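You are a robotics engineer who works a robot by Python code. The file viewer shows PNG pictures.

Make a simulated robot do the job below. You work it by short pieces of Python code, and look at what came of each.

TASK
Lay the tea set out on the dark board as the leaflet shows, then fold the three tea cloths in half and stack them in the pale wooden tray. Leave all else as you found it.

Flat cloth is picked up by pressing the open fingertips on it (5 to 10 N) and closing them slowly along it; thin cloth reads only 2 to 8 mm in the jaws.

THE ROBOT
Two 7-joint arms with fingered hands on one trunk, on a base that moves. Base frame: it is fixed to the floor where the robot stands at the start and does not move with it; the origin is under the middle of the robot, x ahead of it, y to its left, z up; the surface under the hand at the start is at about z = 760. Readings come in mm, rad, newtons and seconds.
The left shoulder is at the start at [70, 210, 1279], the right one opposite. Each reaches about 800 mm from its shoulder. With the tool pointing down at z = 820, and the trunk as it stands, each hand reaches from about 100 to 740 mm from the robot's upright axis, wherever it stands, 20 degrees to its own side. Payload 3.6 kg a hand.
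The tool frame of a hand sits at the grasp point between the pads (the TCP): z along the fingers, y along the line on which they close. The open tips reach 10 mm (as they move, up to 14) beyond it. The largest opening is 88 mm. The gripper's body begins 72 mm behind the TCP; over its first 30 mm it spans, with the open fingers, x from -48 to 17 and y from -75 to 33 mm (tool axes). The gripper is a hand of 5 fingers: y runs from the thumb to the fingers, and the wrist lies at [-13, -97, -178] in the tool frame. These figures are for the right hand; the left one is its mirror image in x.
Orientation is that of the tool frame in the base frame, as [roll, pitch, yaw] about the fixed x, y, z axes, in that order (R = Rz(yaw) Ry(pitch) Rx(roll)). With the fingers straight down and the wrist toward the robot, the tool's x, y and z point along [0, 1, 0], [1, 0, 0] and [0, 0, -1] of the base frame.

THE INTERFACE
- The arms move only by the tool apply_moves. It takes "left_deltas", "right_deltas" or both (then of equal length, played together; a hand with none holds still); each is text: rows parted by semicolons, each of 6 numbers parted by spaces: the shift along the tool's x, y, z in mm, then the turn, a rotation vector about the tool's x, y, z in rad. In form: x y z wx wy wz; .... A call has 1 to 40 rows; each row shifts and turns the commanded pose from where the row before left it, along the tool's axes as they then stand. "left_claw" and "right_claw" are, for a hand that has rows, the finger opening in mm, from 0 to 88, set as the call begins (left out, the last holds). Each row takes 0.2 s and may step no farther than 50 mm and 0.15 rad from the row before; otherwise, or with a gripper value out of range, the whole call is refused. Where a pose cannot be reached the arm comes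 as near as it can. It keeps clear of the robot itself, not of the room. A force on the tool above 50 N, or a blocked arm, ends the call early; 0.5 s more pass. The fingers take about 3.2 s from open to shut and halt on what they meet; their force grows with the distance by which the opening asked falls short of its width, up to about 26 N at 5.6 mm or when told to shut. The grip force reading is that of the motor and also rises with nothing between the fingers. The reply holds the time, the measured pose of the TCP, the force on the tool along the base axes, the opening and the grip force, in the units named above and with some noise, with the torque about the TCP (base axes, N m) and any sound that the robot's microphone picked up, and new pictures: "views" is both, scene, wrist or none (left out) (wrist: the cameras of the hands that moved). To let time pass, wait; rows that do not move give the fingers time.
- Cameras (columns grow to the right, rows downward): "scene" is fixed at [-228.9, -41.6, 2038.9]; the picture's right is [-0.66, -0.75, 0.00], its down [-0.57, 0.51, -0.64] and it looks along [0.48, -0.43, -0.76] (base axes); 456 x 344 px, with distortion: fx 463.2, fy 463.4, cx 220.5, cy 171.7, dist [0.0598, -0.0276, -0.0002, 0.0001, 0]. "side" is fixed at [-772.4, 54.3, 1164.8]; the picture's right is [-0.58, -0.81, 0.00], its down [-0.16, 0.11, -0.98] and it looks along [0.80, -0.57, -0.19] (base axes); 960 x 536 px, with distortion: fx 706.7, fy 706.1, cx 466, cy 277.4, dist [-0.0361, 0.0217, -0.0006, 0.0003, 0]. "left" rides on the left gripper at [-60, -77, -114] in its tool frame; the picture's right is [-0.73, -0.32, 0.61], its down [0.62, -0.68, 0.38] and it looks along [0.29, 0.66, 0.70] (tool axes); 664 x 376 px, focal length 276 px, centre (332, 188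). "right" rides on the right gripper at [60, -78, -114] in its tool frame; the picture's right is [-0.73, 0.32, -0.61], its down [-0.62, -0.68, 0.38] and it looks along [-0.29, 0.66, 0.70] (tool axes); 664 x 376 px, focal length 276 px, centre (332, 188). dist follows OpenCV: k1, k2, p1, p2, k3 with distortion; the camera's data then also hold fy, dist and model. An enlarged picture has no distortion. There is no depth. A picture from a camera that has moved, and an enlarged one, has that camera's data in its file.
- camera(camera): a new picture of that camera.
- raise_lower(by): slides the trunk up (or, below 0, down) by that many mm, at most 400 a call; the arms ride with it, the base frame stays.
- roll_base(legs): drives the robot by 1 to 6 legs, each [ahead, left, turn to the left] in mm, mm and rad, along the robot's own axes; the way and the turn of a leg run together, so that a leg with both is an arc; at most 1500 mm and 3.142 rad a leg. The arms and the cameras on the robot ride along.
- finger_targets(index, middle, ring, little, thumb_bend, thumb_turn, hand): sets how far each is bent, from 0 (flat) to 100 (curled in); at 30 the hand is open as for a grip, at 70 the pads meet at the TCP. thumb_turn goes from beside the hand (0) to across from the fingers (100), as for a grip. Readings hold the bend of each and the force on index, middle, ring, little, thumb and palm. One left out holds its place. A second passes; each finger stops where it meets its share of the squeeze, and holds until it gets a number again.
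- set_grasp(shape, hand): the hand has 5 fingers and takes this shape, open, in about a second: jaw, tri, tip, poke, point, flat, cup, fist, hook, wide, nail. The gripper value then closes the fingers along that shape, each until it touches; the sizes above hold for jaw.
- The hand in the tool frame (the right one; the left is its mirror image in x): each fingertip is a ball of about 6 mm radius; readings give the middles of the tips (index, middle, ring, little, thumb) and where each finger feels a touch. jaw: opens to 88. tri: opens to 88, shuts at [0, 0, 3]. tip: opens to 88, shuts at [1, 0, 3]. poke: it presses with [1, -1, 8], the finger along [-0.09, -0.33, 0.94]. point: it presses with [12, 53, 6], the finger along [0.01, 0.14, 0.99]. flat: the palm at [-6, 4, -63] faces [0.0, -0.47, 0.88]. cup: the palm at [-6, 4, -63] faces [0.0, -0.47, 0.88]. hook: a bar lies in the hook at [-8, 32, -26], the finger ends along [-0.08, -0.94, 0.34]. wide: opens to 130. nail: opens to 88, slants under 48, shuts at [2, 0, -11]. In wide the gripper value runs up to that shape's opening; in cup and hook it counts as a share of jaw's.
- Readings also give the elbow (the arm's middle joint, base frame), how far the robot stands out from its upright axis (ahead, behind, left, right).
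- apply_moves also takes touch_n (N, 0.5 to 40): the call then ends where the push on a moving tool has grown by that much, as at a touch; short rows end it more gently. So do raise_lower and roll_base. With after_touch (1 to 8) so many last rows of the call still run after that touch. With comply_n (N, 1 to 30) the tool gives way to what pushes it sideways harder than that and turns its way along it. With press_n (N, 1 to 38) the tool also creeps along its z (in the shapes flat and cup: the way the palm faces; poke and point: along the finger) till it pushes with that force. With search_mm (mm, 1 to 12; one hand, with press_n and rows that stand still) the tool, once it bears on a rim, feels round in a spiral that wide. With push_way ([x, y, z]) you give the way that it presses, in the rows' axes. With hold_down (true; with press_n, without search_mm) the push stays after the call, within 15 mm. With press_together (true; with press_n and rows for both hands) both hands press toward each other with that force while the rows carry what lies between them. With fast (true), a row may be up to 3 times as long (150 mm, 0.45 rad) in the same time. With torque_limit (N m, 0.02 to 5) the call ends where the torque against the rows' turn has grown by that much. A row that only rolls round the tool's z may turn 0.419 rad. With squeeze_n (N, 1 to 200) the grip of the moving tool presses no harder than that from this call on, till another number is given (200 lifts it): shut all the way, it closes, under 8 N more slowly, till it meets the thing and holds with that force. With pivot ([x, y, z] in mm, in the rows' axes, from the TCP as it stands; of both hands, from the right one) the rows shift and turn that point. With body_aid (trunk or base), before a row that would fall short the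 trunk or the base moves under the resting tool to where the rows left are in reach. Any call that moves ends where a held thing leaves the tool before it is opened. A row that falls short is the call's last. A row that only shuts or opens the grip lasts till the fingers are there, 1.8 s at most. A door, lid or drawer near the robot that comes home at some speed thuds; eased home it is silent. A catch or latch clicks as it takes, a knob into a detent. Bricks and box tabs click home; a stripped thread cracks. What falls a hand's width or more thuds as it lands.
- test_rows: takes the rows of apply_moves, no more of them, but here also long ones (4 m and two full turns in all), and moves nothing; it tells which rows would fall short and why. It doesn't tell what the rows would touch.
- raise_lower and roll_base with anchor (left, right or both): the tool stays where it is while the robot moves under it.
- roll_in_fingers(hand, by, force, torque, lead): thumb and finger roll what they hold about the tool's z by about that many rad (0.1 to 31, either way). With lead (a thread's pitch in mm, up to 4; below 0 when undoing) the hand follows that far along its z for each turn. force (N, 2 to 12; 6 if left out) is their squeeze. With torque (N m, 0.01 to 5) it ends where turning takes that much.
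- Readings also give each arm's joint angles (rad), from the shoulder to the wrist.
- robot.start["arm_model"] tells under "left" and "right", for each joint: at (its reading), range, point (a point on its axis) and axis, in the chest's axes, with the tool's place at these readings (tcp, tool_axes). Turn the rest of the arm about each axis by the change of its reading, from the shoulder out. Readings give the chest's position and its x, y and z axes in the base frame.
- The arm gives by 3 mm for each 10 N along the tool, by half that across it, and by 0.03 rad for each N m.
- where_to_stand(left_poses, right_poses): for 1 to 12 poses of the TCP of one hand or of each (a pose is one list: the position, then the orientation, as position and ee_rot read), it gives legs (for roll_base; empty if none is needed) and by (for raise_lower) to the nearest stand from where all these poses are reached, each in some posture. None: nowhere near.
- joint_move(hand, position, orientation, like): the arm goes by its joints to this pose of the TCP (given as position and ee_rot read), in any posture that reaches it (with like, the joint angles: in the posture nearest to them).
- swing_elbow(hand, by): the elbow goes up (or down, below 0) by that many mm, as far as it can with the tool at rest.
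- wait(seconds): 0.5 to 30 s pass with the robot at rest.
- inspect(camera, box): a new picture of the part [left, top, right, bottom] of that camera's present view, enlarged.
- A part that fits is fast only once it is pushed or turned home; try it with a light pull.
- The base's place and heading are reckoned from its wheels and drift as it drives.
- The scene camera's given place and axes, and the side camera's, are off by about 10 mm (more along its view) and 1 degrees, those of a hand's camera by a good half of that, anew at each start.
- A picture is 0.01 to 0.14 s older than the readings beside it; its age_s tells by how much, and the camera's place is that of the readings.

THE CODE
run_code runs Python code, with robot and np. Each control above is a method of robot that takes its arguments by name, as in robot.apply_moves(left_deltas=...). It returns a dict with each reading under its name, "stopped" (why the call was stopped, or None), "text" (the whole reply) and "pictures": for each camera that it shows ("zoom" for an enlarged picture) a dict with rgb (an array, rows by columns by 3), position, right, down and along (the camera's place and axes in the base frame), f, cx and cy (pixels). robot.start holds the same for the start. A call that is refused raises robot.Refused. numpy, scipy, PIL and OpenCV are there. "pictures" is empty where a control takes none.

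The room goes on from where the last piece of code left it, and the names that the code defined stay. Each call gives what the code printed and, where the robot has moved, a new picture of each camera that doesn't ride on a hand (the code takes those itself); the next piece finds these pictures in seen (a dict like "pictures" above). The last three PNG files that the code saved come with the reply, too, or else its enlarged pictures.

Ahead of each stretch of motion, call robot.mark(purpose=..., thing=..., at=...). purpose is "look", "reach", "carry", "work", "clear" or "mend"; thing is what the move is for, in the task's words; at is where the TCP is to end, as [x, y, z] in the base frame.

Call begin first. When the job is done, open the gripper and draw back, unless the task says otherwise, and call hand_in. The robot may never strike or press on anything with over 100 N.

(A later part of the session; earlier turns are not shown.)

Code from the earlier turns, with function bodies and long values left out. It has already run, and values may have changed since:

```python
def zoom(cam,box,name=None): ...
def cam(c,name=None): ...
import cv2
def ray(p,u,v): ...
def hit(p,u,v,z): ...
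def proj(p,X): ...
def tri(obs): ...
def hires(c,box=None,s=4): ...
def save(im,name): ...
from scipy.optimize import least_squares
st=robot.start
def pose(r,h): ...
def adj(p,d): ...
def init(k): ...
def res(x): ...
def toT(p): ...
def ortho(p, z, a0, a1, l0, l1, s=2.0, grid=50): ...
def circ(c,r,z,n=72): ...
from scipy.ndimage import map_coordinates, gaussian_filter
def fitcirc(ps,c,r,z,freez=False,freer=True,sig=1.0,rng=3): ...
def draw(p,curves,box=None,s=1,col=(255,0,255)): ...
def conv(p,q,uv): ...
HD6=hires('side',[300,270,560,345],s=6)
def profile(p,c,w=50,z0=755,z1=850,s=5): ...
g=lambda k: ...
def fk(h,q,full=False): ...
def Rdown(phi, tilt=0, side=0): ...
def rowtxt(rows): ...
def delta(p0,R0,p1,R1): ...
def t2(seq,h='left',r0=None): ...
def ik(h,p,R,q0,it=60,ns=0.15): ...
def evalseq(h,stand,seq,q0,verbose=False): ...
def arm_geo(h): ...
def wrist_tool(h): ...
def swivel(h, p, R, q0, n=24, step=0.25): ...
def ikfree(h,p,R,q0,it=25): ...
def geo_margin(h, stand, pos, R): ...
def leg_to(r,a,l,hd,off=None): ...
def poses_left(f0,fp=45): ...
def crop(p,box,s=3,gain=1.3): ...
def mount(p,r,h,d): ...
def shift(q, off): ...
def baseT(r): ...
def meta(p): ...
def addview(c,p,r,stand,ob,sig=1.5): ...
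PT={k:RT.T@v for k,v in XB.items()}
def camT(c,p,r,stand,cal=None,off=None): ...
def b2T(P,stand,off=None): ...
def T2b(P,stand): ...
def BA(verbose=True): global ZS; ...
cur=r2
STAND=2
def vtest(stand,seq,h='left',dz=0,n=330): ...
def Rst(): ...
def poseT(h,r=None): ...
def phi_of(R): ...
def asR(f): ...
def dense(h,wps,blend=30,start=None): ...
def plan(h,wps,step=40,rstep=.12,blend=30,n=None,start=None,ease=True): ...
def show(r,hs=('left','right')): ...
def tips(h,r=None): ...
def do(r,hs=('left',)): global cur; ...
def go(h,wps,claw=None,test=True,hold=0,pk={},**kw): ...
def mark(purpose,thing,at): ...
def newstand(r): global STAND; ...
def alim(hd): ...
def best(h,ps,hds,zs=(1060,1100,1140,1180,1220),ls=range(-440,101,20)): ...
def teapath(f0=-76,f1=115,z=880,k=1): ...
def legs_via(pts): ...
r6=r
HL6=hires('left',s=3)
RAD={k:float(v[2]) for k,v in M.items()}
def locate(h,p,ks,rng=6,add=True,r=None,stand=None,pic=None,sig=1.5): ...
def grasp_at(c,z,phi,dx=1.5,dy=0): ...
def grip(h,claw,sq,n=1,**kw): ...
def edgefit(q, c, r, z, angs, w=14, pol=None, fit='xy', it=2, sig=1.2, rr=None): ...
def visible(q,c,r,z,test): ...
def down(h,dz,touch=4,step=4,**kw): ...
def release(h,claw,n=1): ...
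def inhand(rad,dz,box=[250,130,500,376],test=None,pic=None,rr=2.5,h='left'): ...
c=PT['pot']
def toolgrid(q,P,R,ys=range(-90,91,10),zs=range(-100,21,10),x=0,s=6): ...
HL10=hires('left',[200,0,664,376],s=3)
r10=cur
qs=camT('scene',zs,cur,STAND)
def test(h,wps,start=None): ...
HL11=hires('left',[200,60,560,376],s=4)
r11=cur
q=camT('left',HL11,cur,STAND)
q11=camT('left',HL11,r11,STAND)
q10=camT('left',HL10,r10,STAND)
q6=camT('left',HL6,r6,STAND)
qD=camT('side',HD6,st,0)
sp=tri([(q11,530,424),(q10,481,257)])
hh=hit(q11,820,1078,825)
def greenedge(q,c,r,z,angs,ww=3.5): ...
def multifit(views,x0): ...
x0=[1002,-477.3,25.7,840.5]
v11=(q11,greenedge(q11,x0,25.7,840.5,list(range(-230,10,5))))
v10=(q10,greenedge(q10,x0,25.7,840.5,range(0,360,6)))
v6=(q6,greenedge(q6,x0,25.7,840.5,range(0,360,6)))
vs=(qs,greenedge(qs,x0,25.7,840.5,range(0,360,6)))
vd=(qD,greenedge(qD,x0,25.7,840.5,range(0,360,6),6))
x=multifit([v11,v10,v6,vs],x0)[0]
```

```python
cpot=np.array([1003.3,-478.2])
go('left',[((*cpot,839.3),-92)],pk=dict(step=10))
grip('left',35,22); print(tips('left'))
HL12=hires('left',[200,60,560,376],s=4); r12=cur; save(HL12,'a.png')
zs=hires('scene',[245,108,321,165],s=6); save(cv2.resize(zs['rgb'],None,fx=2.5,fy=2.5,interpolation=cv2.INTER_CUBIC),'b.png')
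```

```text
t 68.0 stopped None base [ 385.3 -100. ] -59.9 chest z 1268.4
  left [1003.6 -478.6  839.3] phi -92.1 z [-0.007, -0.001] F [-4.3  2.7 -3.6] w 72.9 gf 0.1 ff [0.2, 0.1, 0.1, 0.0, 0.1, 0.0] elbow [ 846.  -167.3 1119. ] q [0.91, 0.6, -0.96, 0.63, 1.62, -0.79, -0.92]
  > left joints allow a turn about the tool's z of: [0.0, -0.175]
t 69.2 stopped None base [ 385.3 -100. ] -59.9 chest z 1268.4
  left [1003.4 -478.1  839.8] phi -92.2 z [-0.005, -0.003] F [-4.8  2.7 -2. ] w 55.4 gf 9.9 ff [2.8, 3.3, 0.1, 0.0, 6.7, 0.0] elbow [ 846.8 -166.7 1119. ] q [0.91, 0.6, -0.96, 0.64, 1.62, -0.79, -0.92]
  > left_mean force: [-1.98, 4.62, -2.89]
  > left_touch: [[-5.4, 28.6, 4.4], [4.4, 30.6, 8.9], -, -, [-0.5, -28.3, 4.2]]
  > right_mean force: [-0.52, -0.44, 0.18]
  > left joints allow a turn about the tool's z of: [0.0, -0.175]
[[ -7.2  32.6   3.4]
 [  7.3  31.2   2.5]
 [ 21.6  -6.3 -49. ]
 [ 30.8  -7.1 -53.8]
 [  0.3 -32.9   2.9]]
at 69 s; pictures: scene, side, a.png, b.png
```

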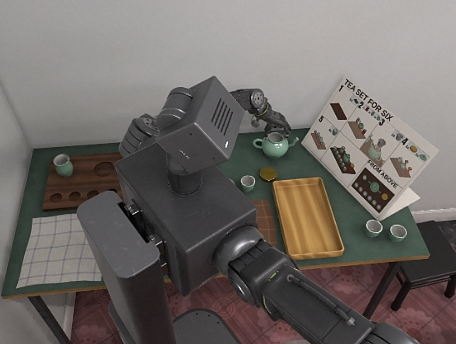

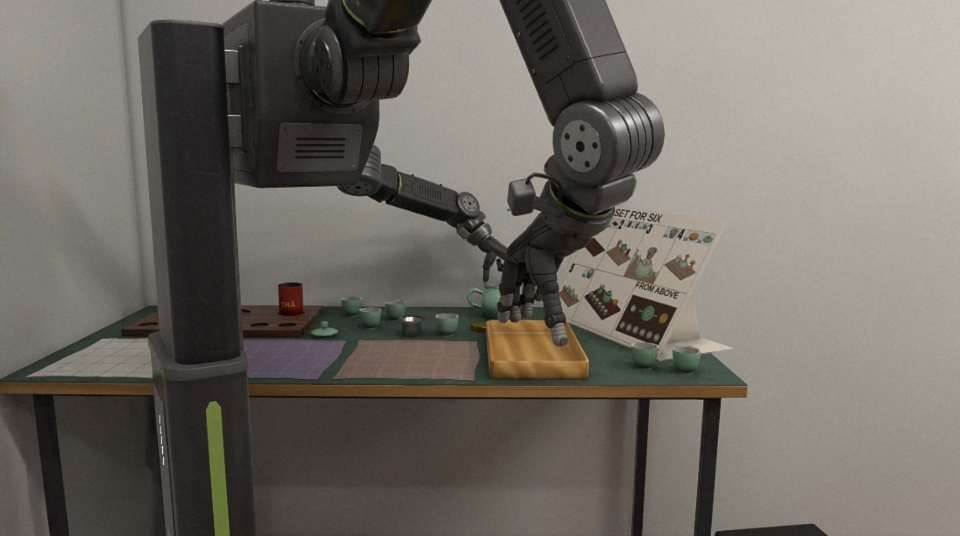

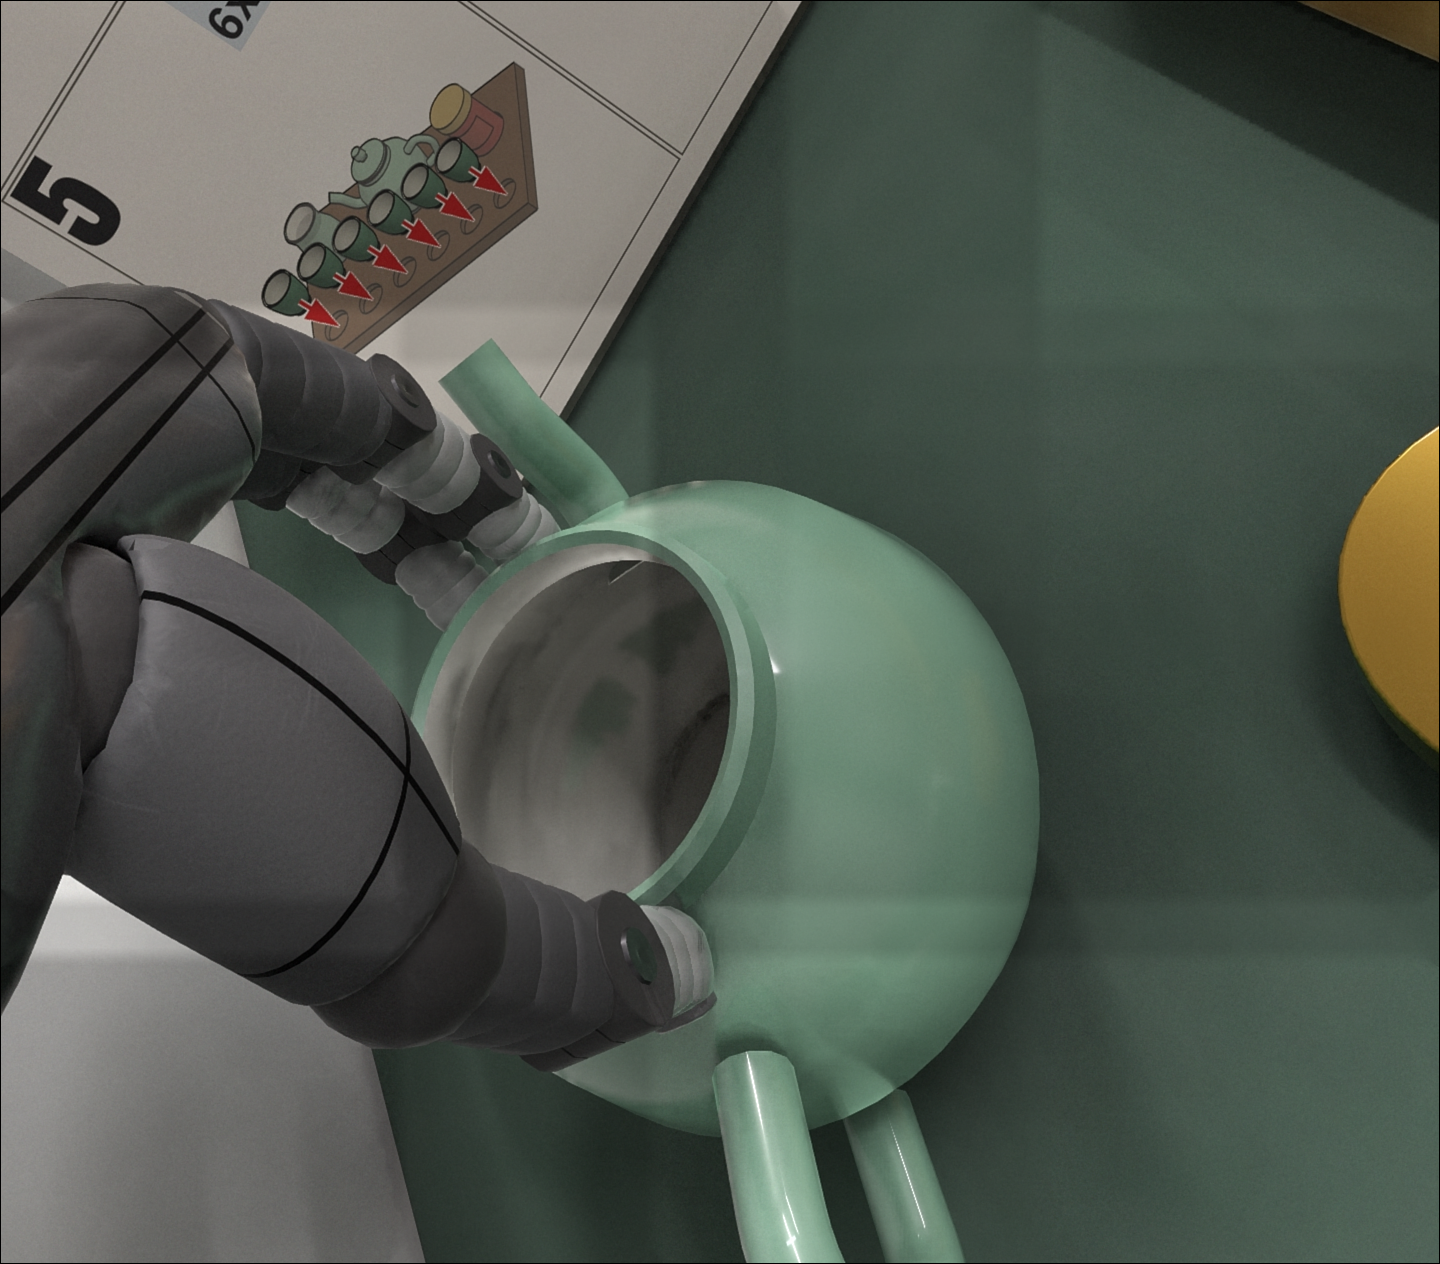

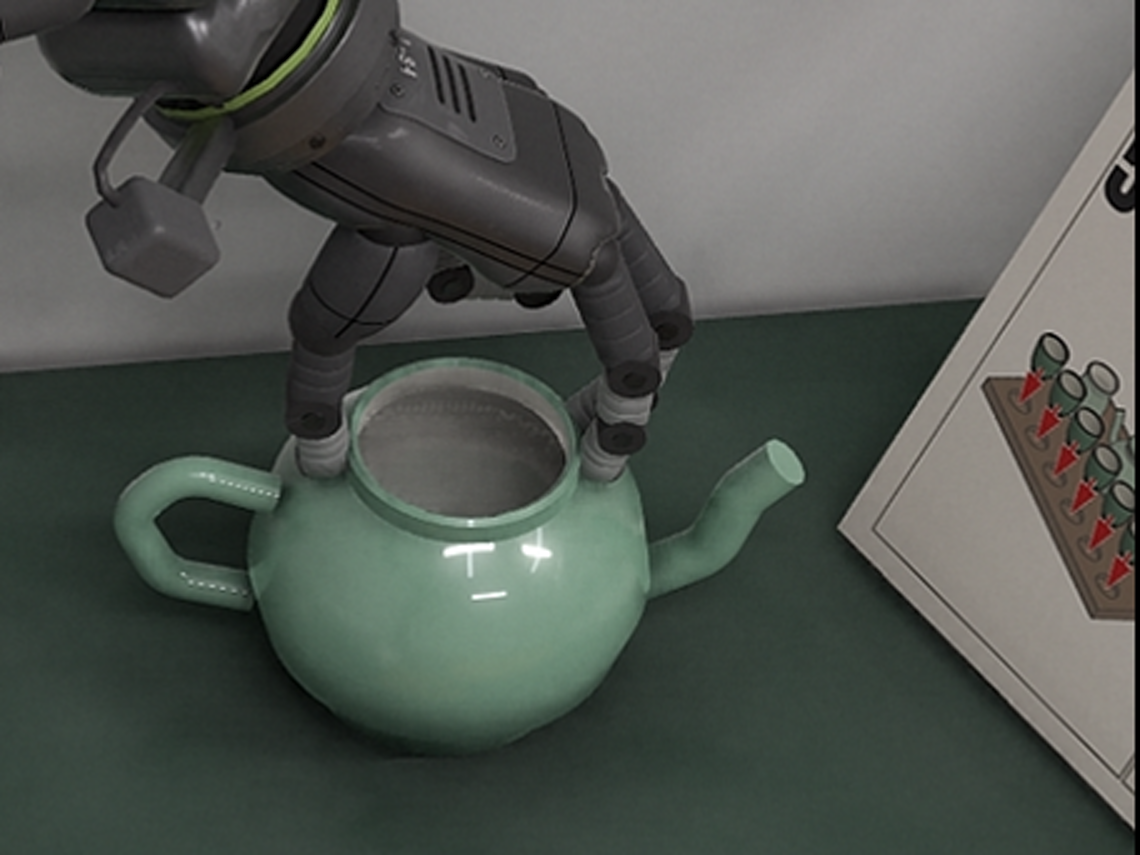

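```python
grip('left',0,22,n=3); print(tips('left')); zg=poseT('left')[0][2]
pa=zoom('left',[290,180,456,376])
mark('carry','teapot',(969.5,154,zg+10))
go('left',[((*cpot,zg+7),-92)],pk=dict(step=3.5),hold=3); print(tips('left'))
pb=zoom('left',[290,180,456,376])
do(robot.wait(seconds=1.0))
pc=zoom('left',[290,180,456,376])
def edges(p): 
    g=cv2.GaussianBlur(p['rgb'][...,1],(0,0),1); return g
save(np.dstack([edges(pa),edges(pb),edges(pb)]),'a.png'); save(np.dstack([edges(pb),edges(pc),edges(pc)]),'b.png')
```

```text
t 70.4 stopped None base [ 385.3 -100. ] -59.9 chest z 1268.4
  left [1003.4 -478.4  840. ] phi -92.2 z [-0.005, -0.005] F [-3.4  2.7 -1.9] w 50.6 gf 18.5 ff [7.3, 9.3, 0.0, 0.0, 15.6, 0.0] elbow [ 846.8 -166.7 1119. ] q [0.91, 0.6, -0.96, 0.64, 1.62, -0.79, -0.92]
  > left_mean force: [-1.62, 4.57, -2.11]
  > left_touch: [[-5.5, 29.2, 3.4], [3.9, 30.3, 8.0], -, -, [0.2, -29.1, 2.8]]
  > right_mean force: [-0.45, -0.3, 0.05]
  > left joints allow a turn about the tool's z of: [0.0, -0.175]
[[ -7.9  32.7   3.6]
 [  7.1  31.3   3.6]
 [ 21.3  -4.  -53.1]
 [ 29.6  -6.1 -57.9]
 [ -0.3 -31.7   3.4]]
t 72.2 stopped None base [ 385.3 -100. ] -59.9 chest z 1268.4
  left [1003.3 -478.1  845.2] phi -91.7 z [0.003, -0.002] F [-4.8  2.  -6.4] w 46.9 gf 22.5 ff [9.2, 10.0, 0.0, 0.1, 18.6, 0.0] elbow [ 850.9 -158.7 1120. ] q [0.91, 0.63, -0.97, 0.7, 1.59, -0.78, -0.85]
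  > left_mean force: [-2.36, 4.17, -6.43]
  > left_touch: [[-5.5, 28.9, 2.3], [4.7, 28.5, 5.2], -, -, [1.1, -27.3, 3.1]]
  > right_mean force: [-0.5, -0.13, 0.41]
  > left joints allow a turn about the tool's z of: [0.175, -0.175]
[[ -7.2  31.9   3.2]
 [  7.1  31.3   3.6]
 [ 21.5  -4.1 -54. ]
 [ 30.5  -4.6 -59.8]
 [ -0.3 -31.7   3.4]]
t 73.2 stopped None base [ 385.3 -100. ] -59.9 chest z 1268.4
  left [1003.3 -478.2  845.2] phi -91.7 z [0.003, -0.002] F [-4.9  1.9 -6.4] w 47.8 gf 22.3 ff [9.6, 10.1, 0.0, 0.0, 18.6, 0.1] elbow [ 850.9 -158.7 1120. ] q [0.91, 0.63, -0.97, 0.7, 1.59, -0.78, -0.85]
  > left_mean force: [-2.59, 4.39, -6.41]
  > left_touch: [[-5.9, 28.1, 4.0], [4.8, 28.9, 6.6], -, -, [1.2, -27.8, 3.2]]
  > right_mean force: [-0.7, -0.17, 0.34]
at 73 s; pictures: scene, side, a.png, b.png
```

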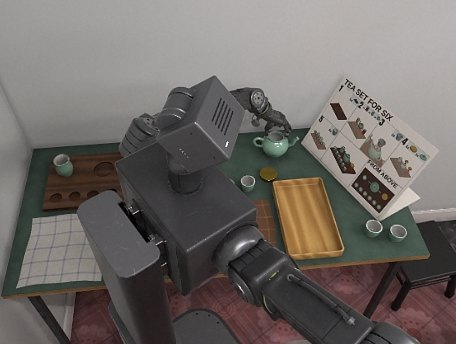

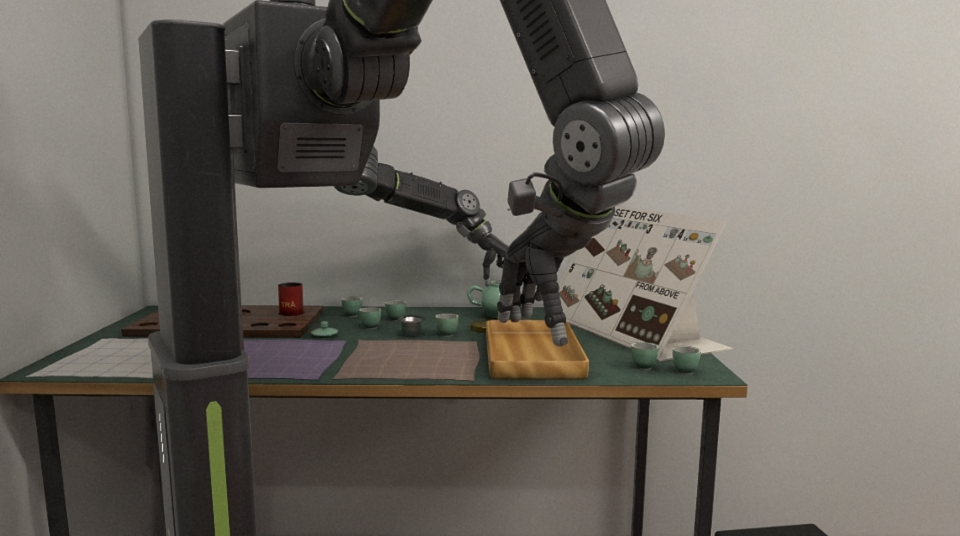

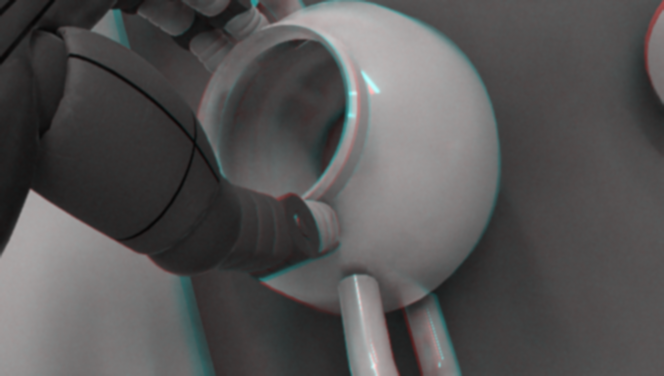

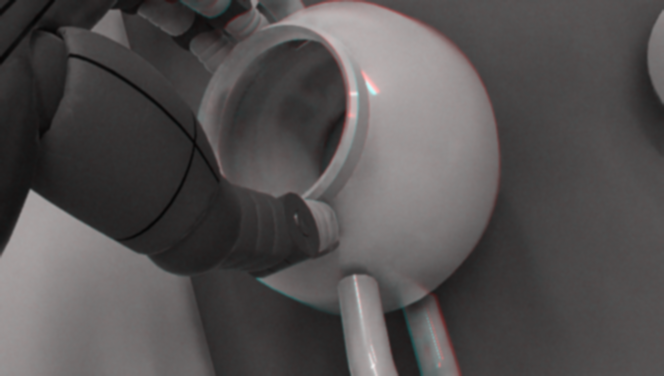

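```python
H=PT['Ht']; f0,f1=-92,94
wp=[((1003,-478,880),-90),((1000,-420,915),-72),((995,-300,935),-42),((985,-130,945),0),((975,20,945),45),((970,135,935),86),((H[0],H[1],905),f1),((H[0],H[1],878),f1)]
print(len(plan('left',wp,step=36,rstep=.115,blend=35)), test('left',wp+[((H[0],H[1],845),f1)]))
go('left',wp,pk=dict(step=36,rstep=.115,blend=35)); print(tips('left'))
HL13=hires('left',[200,60,664,376],s=3); r13=cur; q=camT('left',HL13,cur,STAND); P_,R_=poseT('left')
save(draw(q,[circ(PT[k],RAD[k],PT[k][2],36) for k in('Ht',)]+[circ(P_,28.4,P_[2]-.5,36),circ(P_,48.5,P_[2]-44,36)]),'a.png')
zs=hires('scene',[60,120,136,190],s=6); qs=camT('scene',zs,cur,STAND)
save(draw(qs,[circ(H,RAD['Ht'],H[2],24),circ(P_,33,P_[2]-81,24)],None,2.5),'b.png')
zd=hires('side',[190,230,330,340],s=6); qd=camT('side',zd,cur,STAND)
save(draw(qd,[circ(H,RAD['Ht'],H[2],24),circ(P_,33,P_[2]-81,24)],None,1.3),'c.png')
```

```text
31 every row is in reach
t 80.6 stopped None base [ 385.3 -100. ] -59.9 chest z 1268.2
  left [970.8 154.4 881.5] phi 93.6 z [-0.002, 0.001] F [ 6.6 -3.4  1.9] w 46.9 gf 21.9 ff [9.9, 10.3, 0.0, 0.1, 19.5, 0.0] elbow [ 846.6  126.7 1319. ] q [0.52, 1.86, -1.66, 1.73, 1.3, -1.01, 2.78]
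  > left_touch: [[-6.1, 28.9, 4.2], [4.6, 28.3, 5.7], -, -, [0.1, -28.5, 3.2]]
  > left joints allow a turn about the tool's z of: [1.92, -1.222]
[[ -8.4  31.6   4.1]
 [  7.1  31.3   3.6]
 [ 20.8  -3.8 -55.2]
 [ 30.5  -4.6 -59.8]
 [ -1.1 -32.5   3.2]]
at 81 s; pictures: scene, side, a.png, b.png, c.png
```

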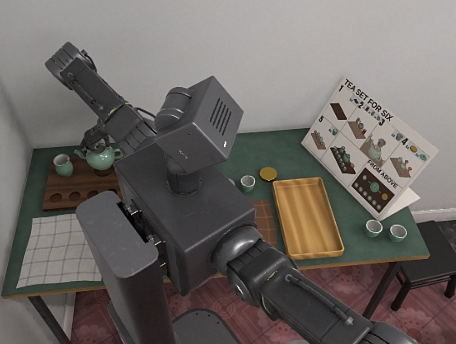

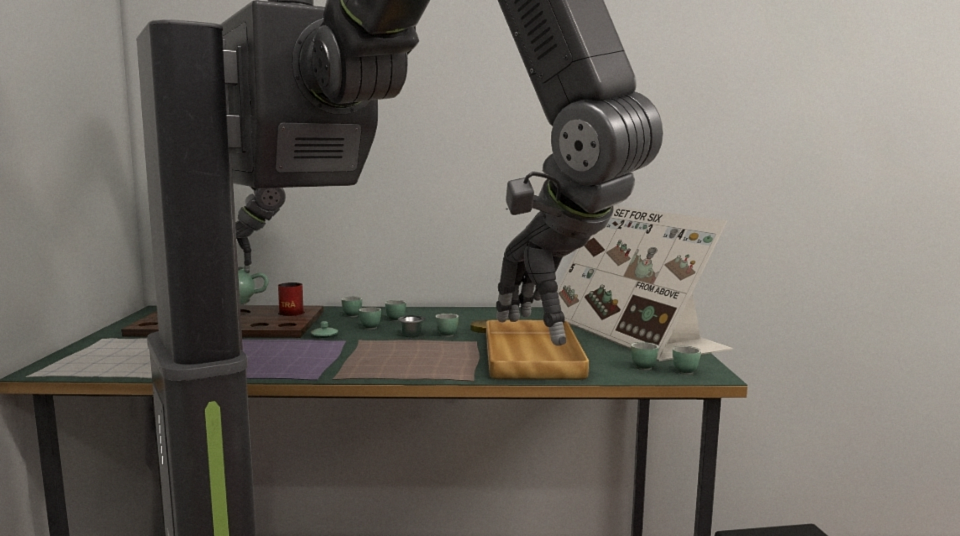

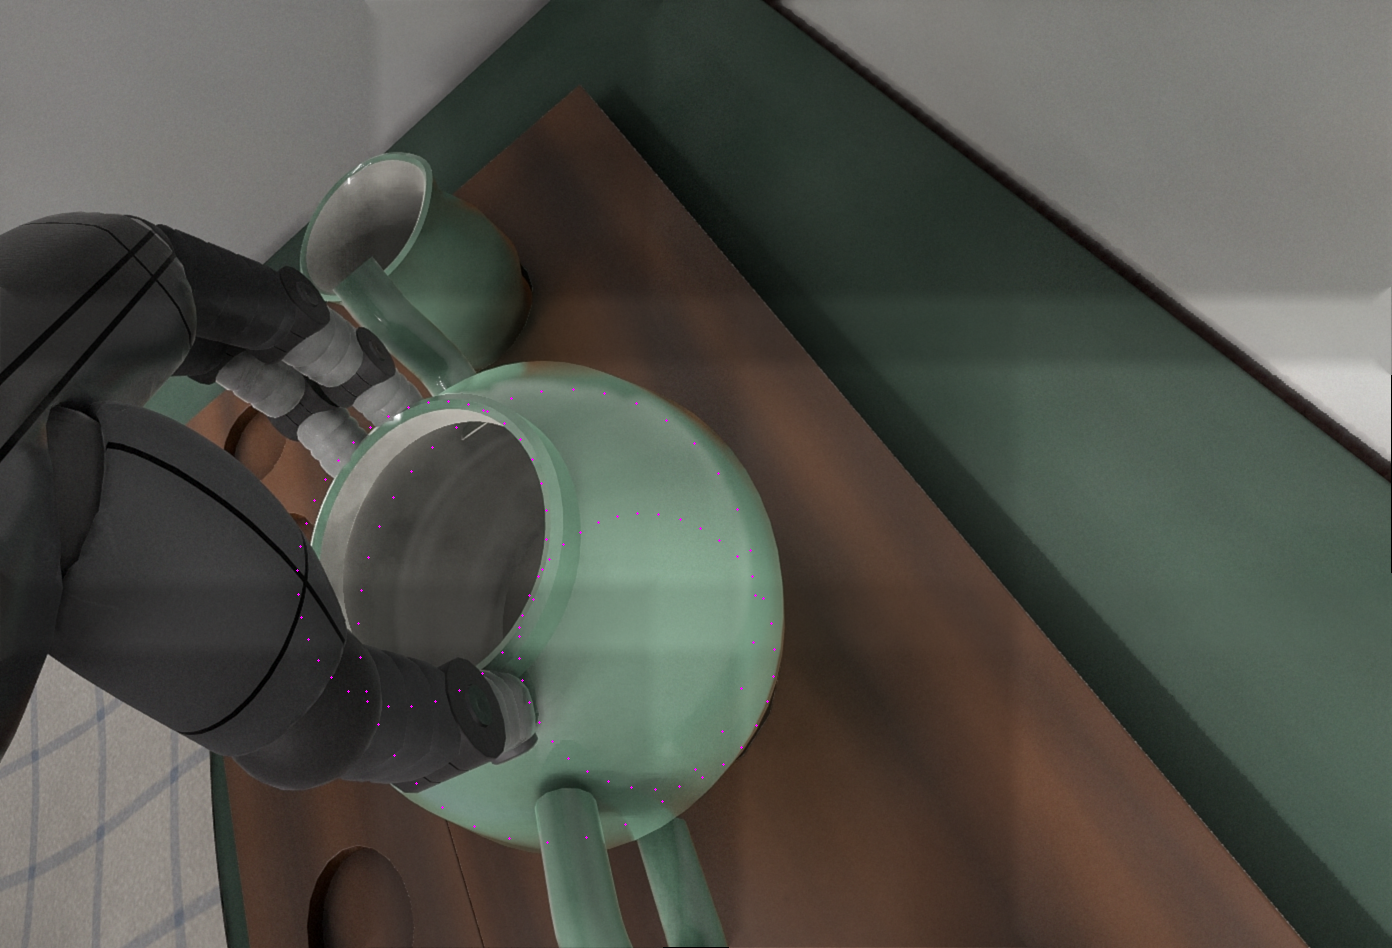

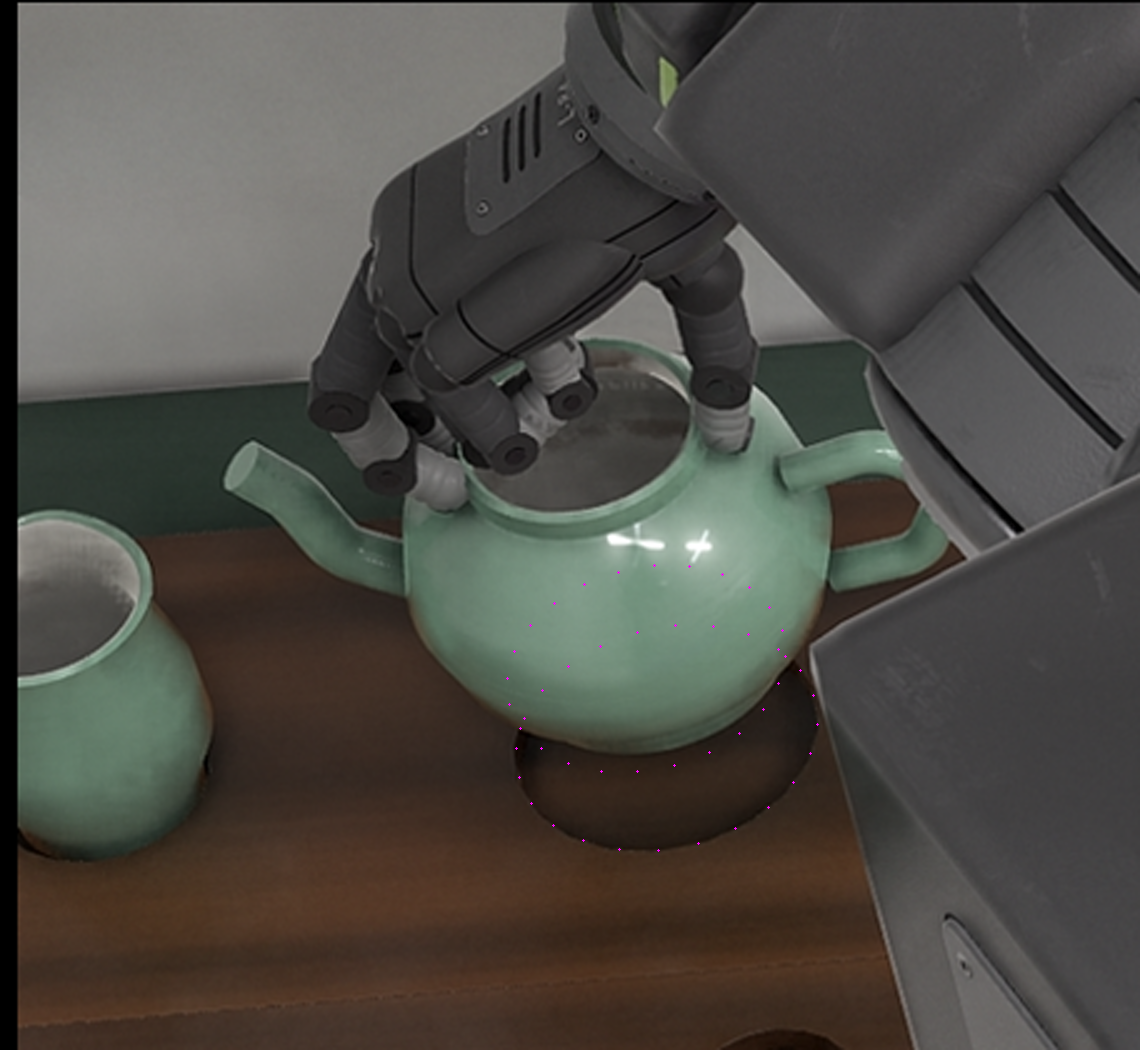

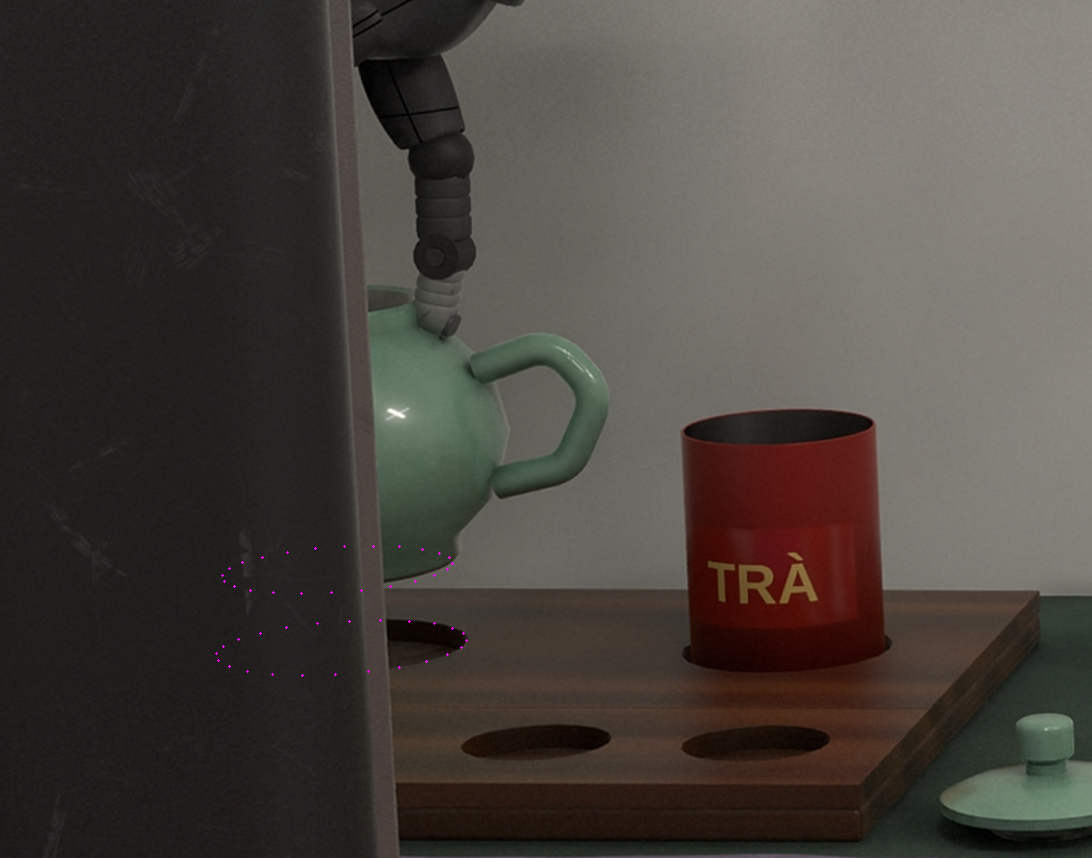

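```python
for dz in (80,79,78):
    zb=P_[2]-dz
    print(dz,edgefit(qs,P_[:2]+[3,0],33,zb,range(150,235,3),rr=3)[0]-P_[:2])
zb=P_[2]-79.3; ce=P_[:2]+[3,-.5]
save(draw(qd,[circ(ce,33,zb,48),circ(ce,48.5,zb+37,48)],[270,230,480,530],3),'a.png')
save(draw(qs,[circ(ce,33,zb,48),circ(ce,48.5,zb+37,48),circ(ce,28.4,zb+80.5,48)],[140,120,350,350],4),'b.png')
x=multifit([(q,greenedge(q,P_[:2]+[2,0],25.7,P_[2],list(range(-40,130,5))))],[*P_[:2],25.7,P_[2]]); print(x,P_)
print('spout',np.degrees(np.arctan2(*(hit(qs,243/2.5,465/2.5,zb+74)[:2]-hit(qs,790/2.5,470/2.5,zb+62)[:2])[::-1])))
```

```text
80 [ 4.9 -0.9]
79 [ 4.  -1.1]
78 [ 3.2 -1.4]
(array([1037.3,   78.7,    0. , 1000.6]), np.float64(0.0)) [970.8 154.4 881.5]
spout 88.34562947147728
at 81 s; pictures: a.png, b.png
```

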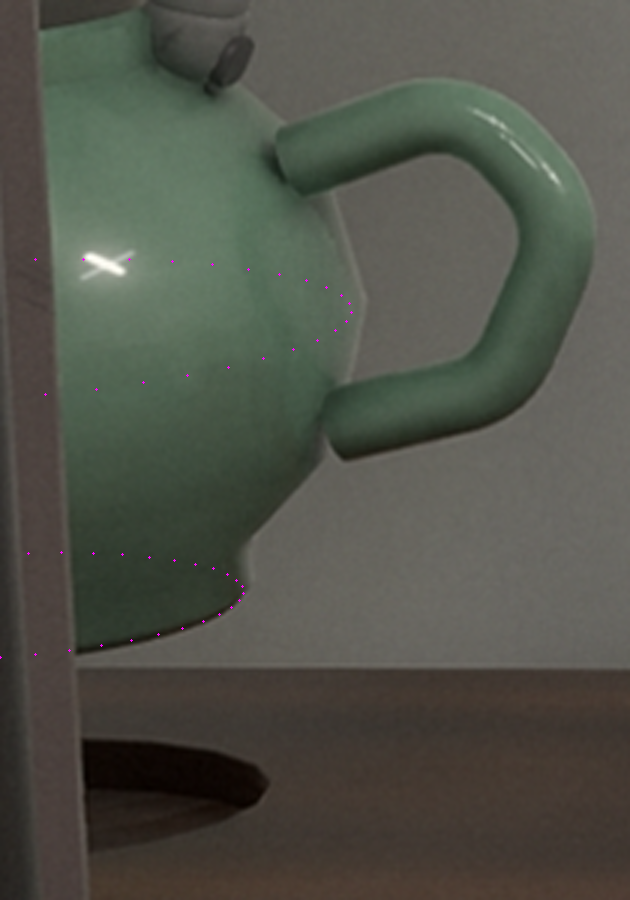

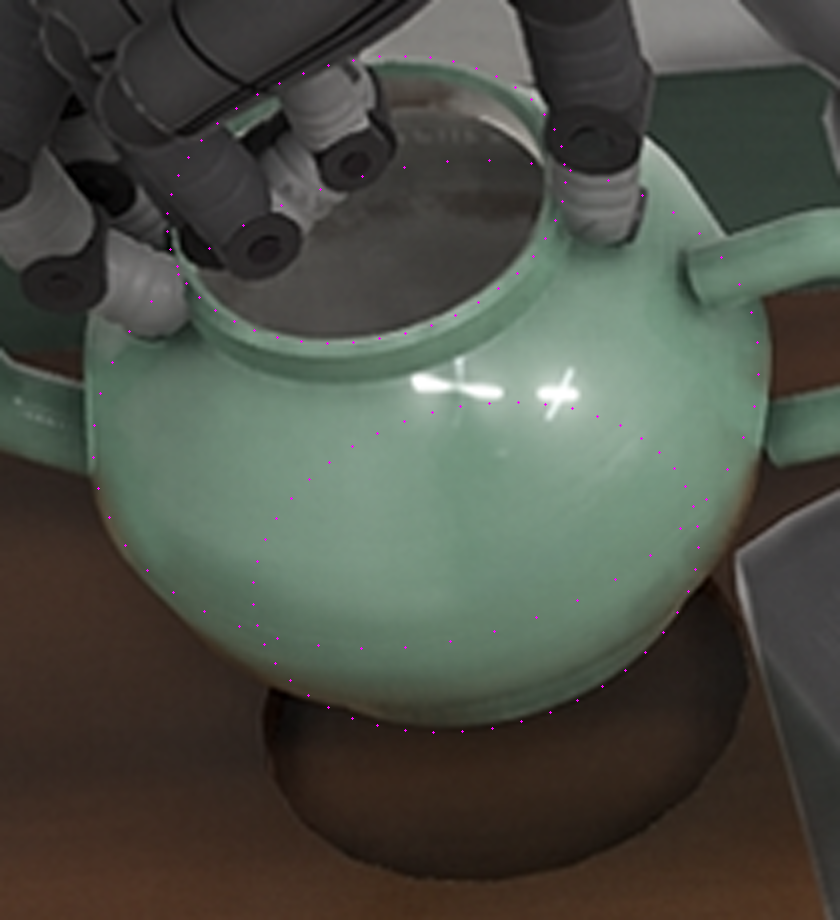

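```python
tgt=H[:2]-[3.6,-1]
go('left',[((*tgt,868),95),((*tgt,859),95)],pk=dict(step=8,blend=6))
print(test('left',[((*tgt,844),95)]))
down('left',15,4.5,3)
zd=hires('side',[190,230,330,340],s=6); save(zd,'a.png')
zs=hires('scene',[60,120,136,190],s=6); save(cv2.resize(zs['rgb'],None,fx=2,fy=2),'b.png')
```

```text
t 82.1 stopped None base [ 385.3 -100. ] -59.9 chest z 1268.2
  left [966.2 154.3 859.3] phi 95.2 z [-0.003, 0.001] F [ 6.3 -3.7  2. ] w 46.9 gf 21.4 ff [9.9, 10.3, 0.0, 0.0, 19.4, 0.0] elbow [ 854.1  119.8 1302. ] q [0.51, 1.79, -1.68, 1.68, 1.31, -0.99, 2.82]
  > left_touch: [[-6.0, 27.9, 4.2], [5.3, 28.0, 6.1], -, -, [-0.2, -29.1, 2.8]]
  > left joints allow a turn about the tool's z of: [1.92, -1.222]
every row is in reach
t 83.5 stopped stopped in row 5 (left hand): the force on the tool changed by as much as was asked; the commanded pose now lies on the row's line, as far along as the tool got base [ 385.3 -100. ] -59.9 chest z 1268.2
  left [966.3 153.9 851.1] phi 95.2 z [-0.004, 0.001] F [-0.2 -0.5 -1.2] w 46.9 gf 21.9 ff [10.0, 10.6, 0.1, 0.0, 19.6, 0.0] elbow [ 856.5  116.6 1295. ] q [0.5, 1.77, -1.69, 1.66, 1.31, -0.98, 2.82]
  > left_touch: [[-6.7, 27.9, 3.8], [5.3, 27.7, 5.8], -, -, [-0.2, -29.2, 2.9]]
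  > left joints allow a turn about the tool's z of: [1.92, -1.396]
  > stopped in row 5 (left hand): the force on the tool changed by as much as was asked; the commanded pose now lies on the row's line, as far along as the tool got
at 84 s; pictures: scene, side, a.png, b.png
```

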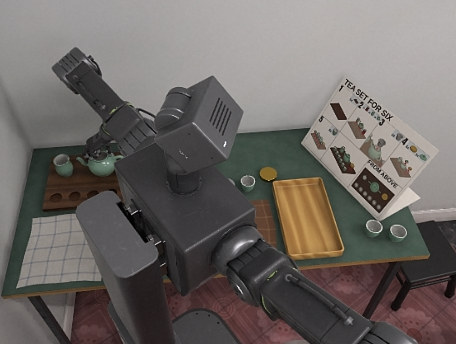

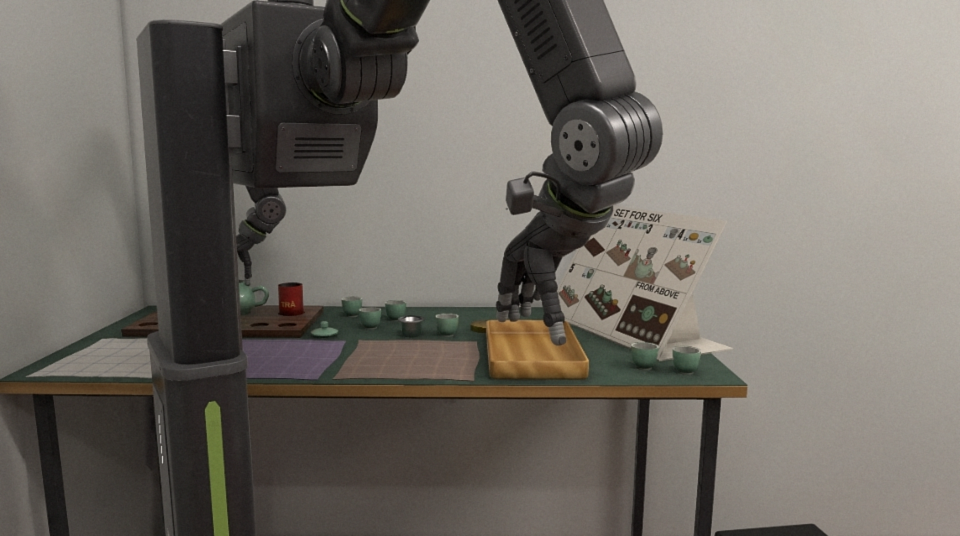

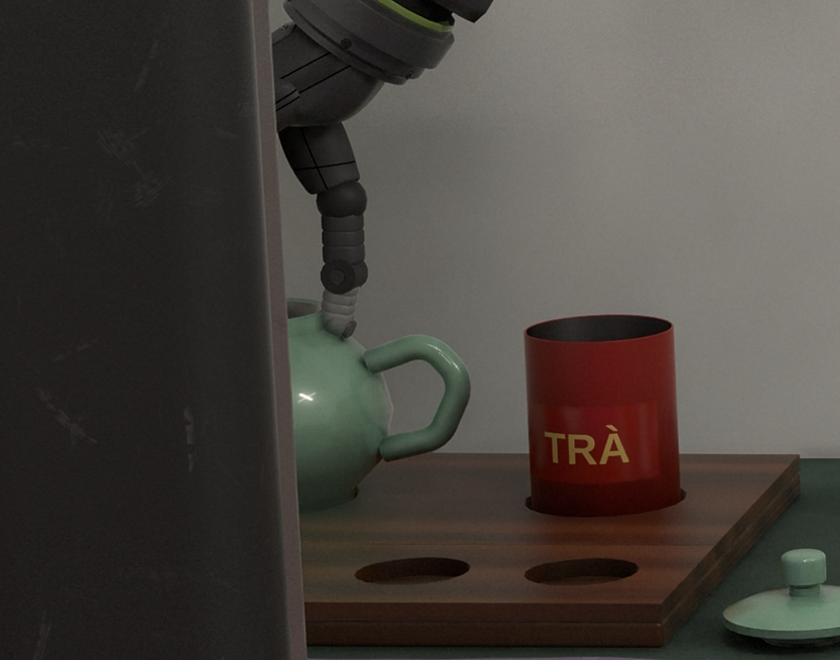

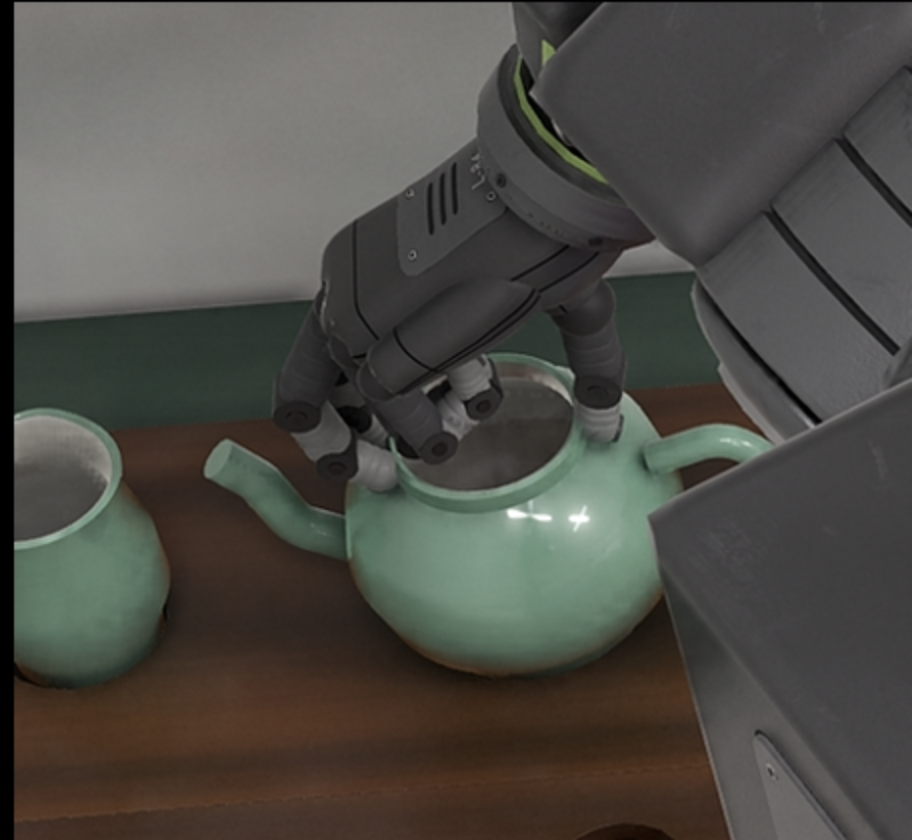

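```python
P_,R_=poseT('left')
mark('clear','teapot',P_+[0,0,35])
do(robot.apply_moves(left_deltas=rowtxt([np.r_[0,0,1.2,0,0,0],np.zeros(6),np.zeros(6),np.zeros(6),np.zeros(6)]),left_claw=74))
if cur['left_grip_width']<68: release('left',74)
c=PT['str']; mark('reach','strainer',(c[0],c[1],799))
go('left',[(P_+[0,0,36],95),((950,60,893),55),((880,-170,872),-12),((c[0],c[1],845),-25),((c[0],c[1],822),-25)],pk=dict(blend=22))
HL14=hires('left',[200,0,664,376],s=3); r14=cur; q=camT('left',HL14,cur,STAND)
f=edgefit(q,c,29.3,c[2],range(-160,30,4),fit='xyr',rr=2); print(f,c,poseT('left')[0])
save(draw(q,[circ(f[0],f[1],c[2],36)]+[circ(PT[k],RAD[k],PT[k][2],36) for k in('c4','gold')]),'a.png')
zs=hires('scene',[40,120,136,190],s=5); qs=camT('scene',zs,cur,STAND)
xp=multifit([(qs,greenedge(qs,(969,154),25.7,850,range(0,360,6),5))],[969,154,25.7,850]); print(xp)
save(draw(qs,[circ(PT['Ht'],25.7,850,24)],None,2),'b.png')
```

```text
t 85.1 stopped None base [ 385.3 -100. ] -59.9 chest z 1268.3
  left [965.9 154.1 850. ] phi 95.2 z [-0.004, 0.0] F [-0.6  1.   0.3] w 73.6 gf 0.0 ff [0.0, 0.0, 0.0, 0.0, 0.0, 0.0] elbow [ 856.5  116.6 1294. ] q [0.5, 1.77, -1.69, 1.66, 1.31, -0.97, 2.82]
  > left_mean force: [-0.45, 0.58, 0.09]
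  > right_mean force: [-0.13, -0.08, 0.81]
  > left joints allow a turn about the tool's z of: [1.92, -1.396]
t 90.8 stopped None base [ 385.3 -100. ] -59.9 chest z 1268.3
  left [ 834.  -276.3  820.1] phi -25.0 z [0.007, 0.001] F [-5.5  3.  -3.8] w 73.4 gf 0.0 ff [0.0, 0.0, 0.1, 0.0, 0.0, 0.1] elbow [ 873.3    3.8 1135. ] q [0.55, 1.12, -1.42, 2.09, 0.1, -1.32, 1.94]
  > left joints allow a turn about the tool's z of: [1.222, 0.0]
(array([ 834. , -276.2]), np.float64(29.41043186682714), np.float64(0.03)) [ 833.5 -276.9  797.5] [ 834.  -276.3  820.1]
(array([-164.8, -158.2,    0. , 2054.5]), np.float64(0.0))
at 91 s; pictures: scene, side, a.png, b.png
```

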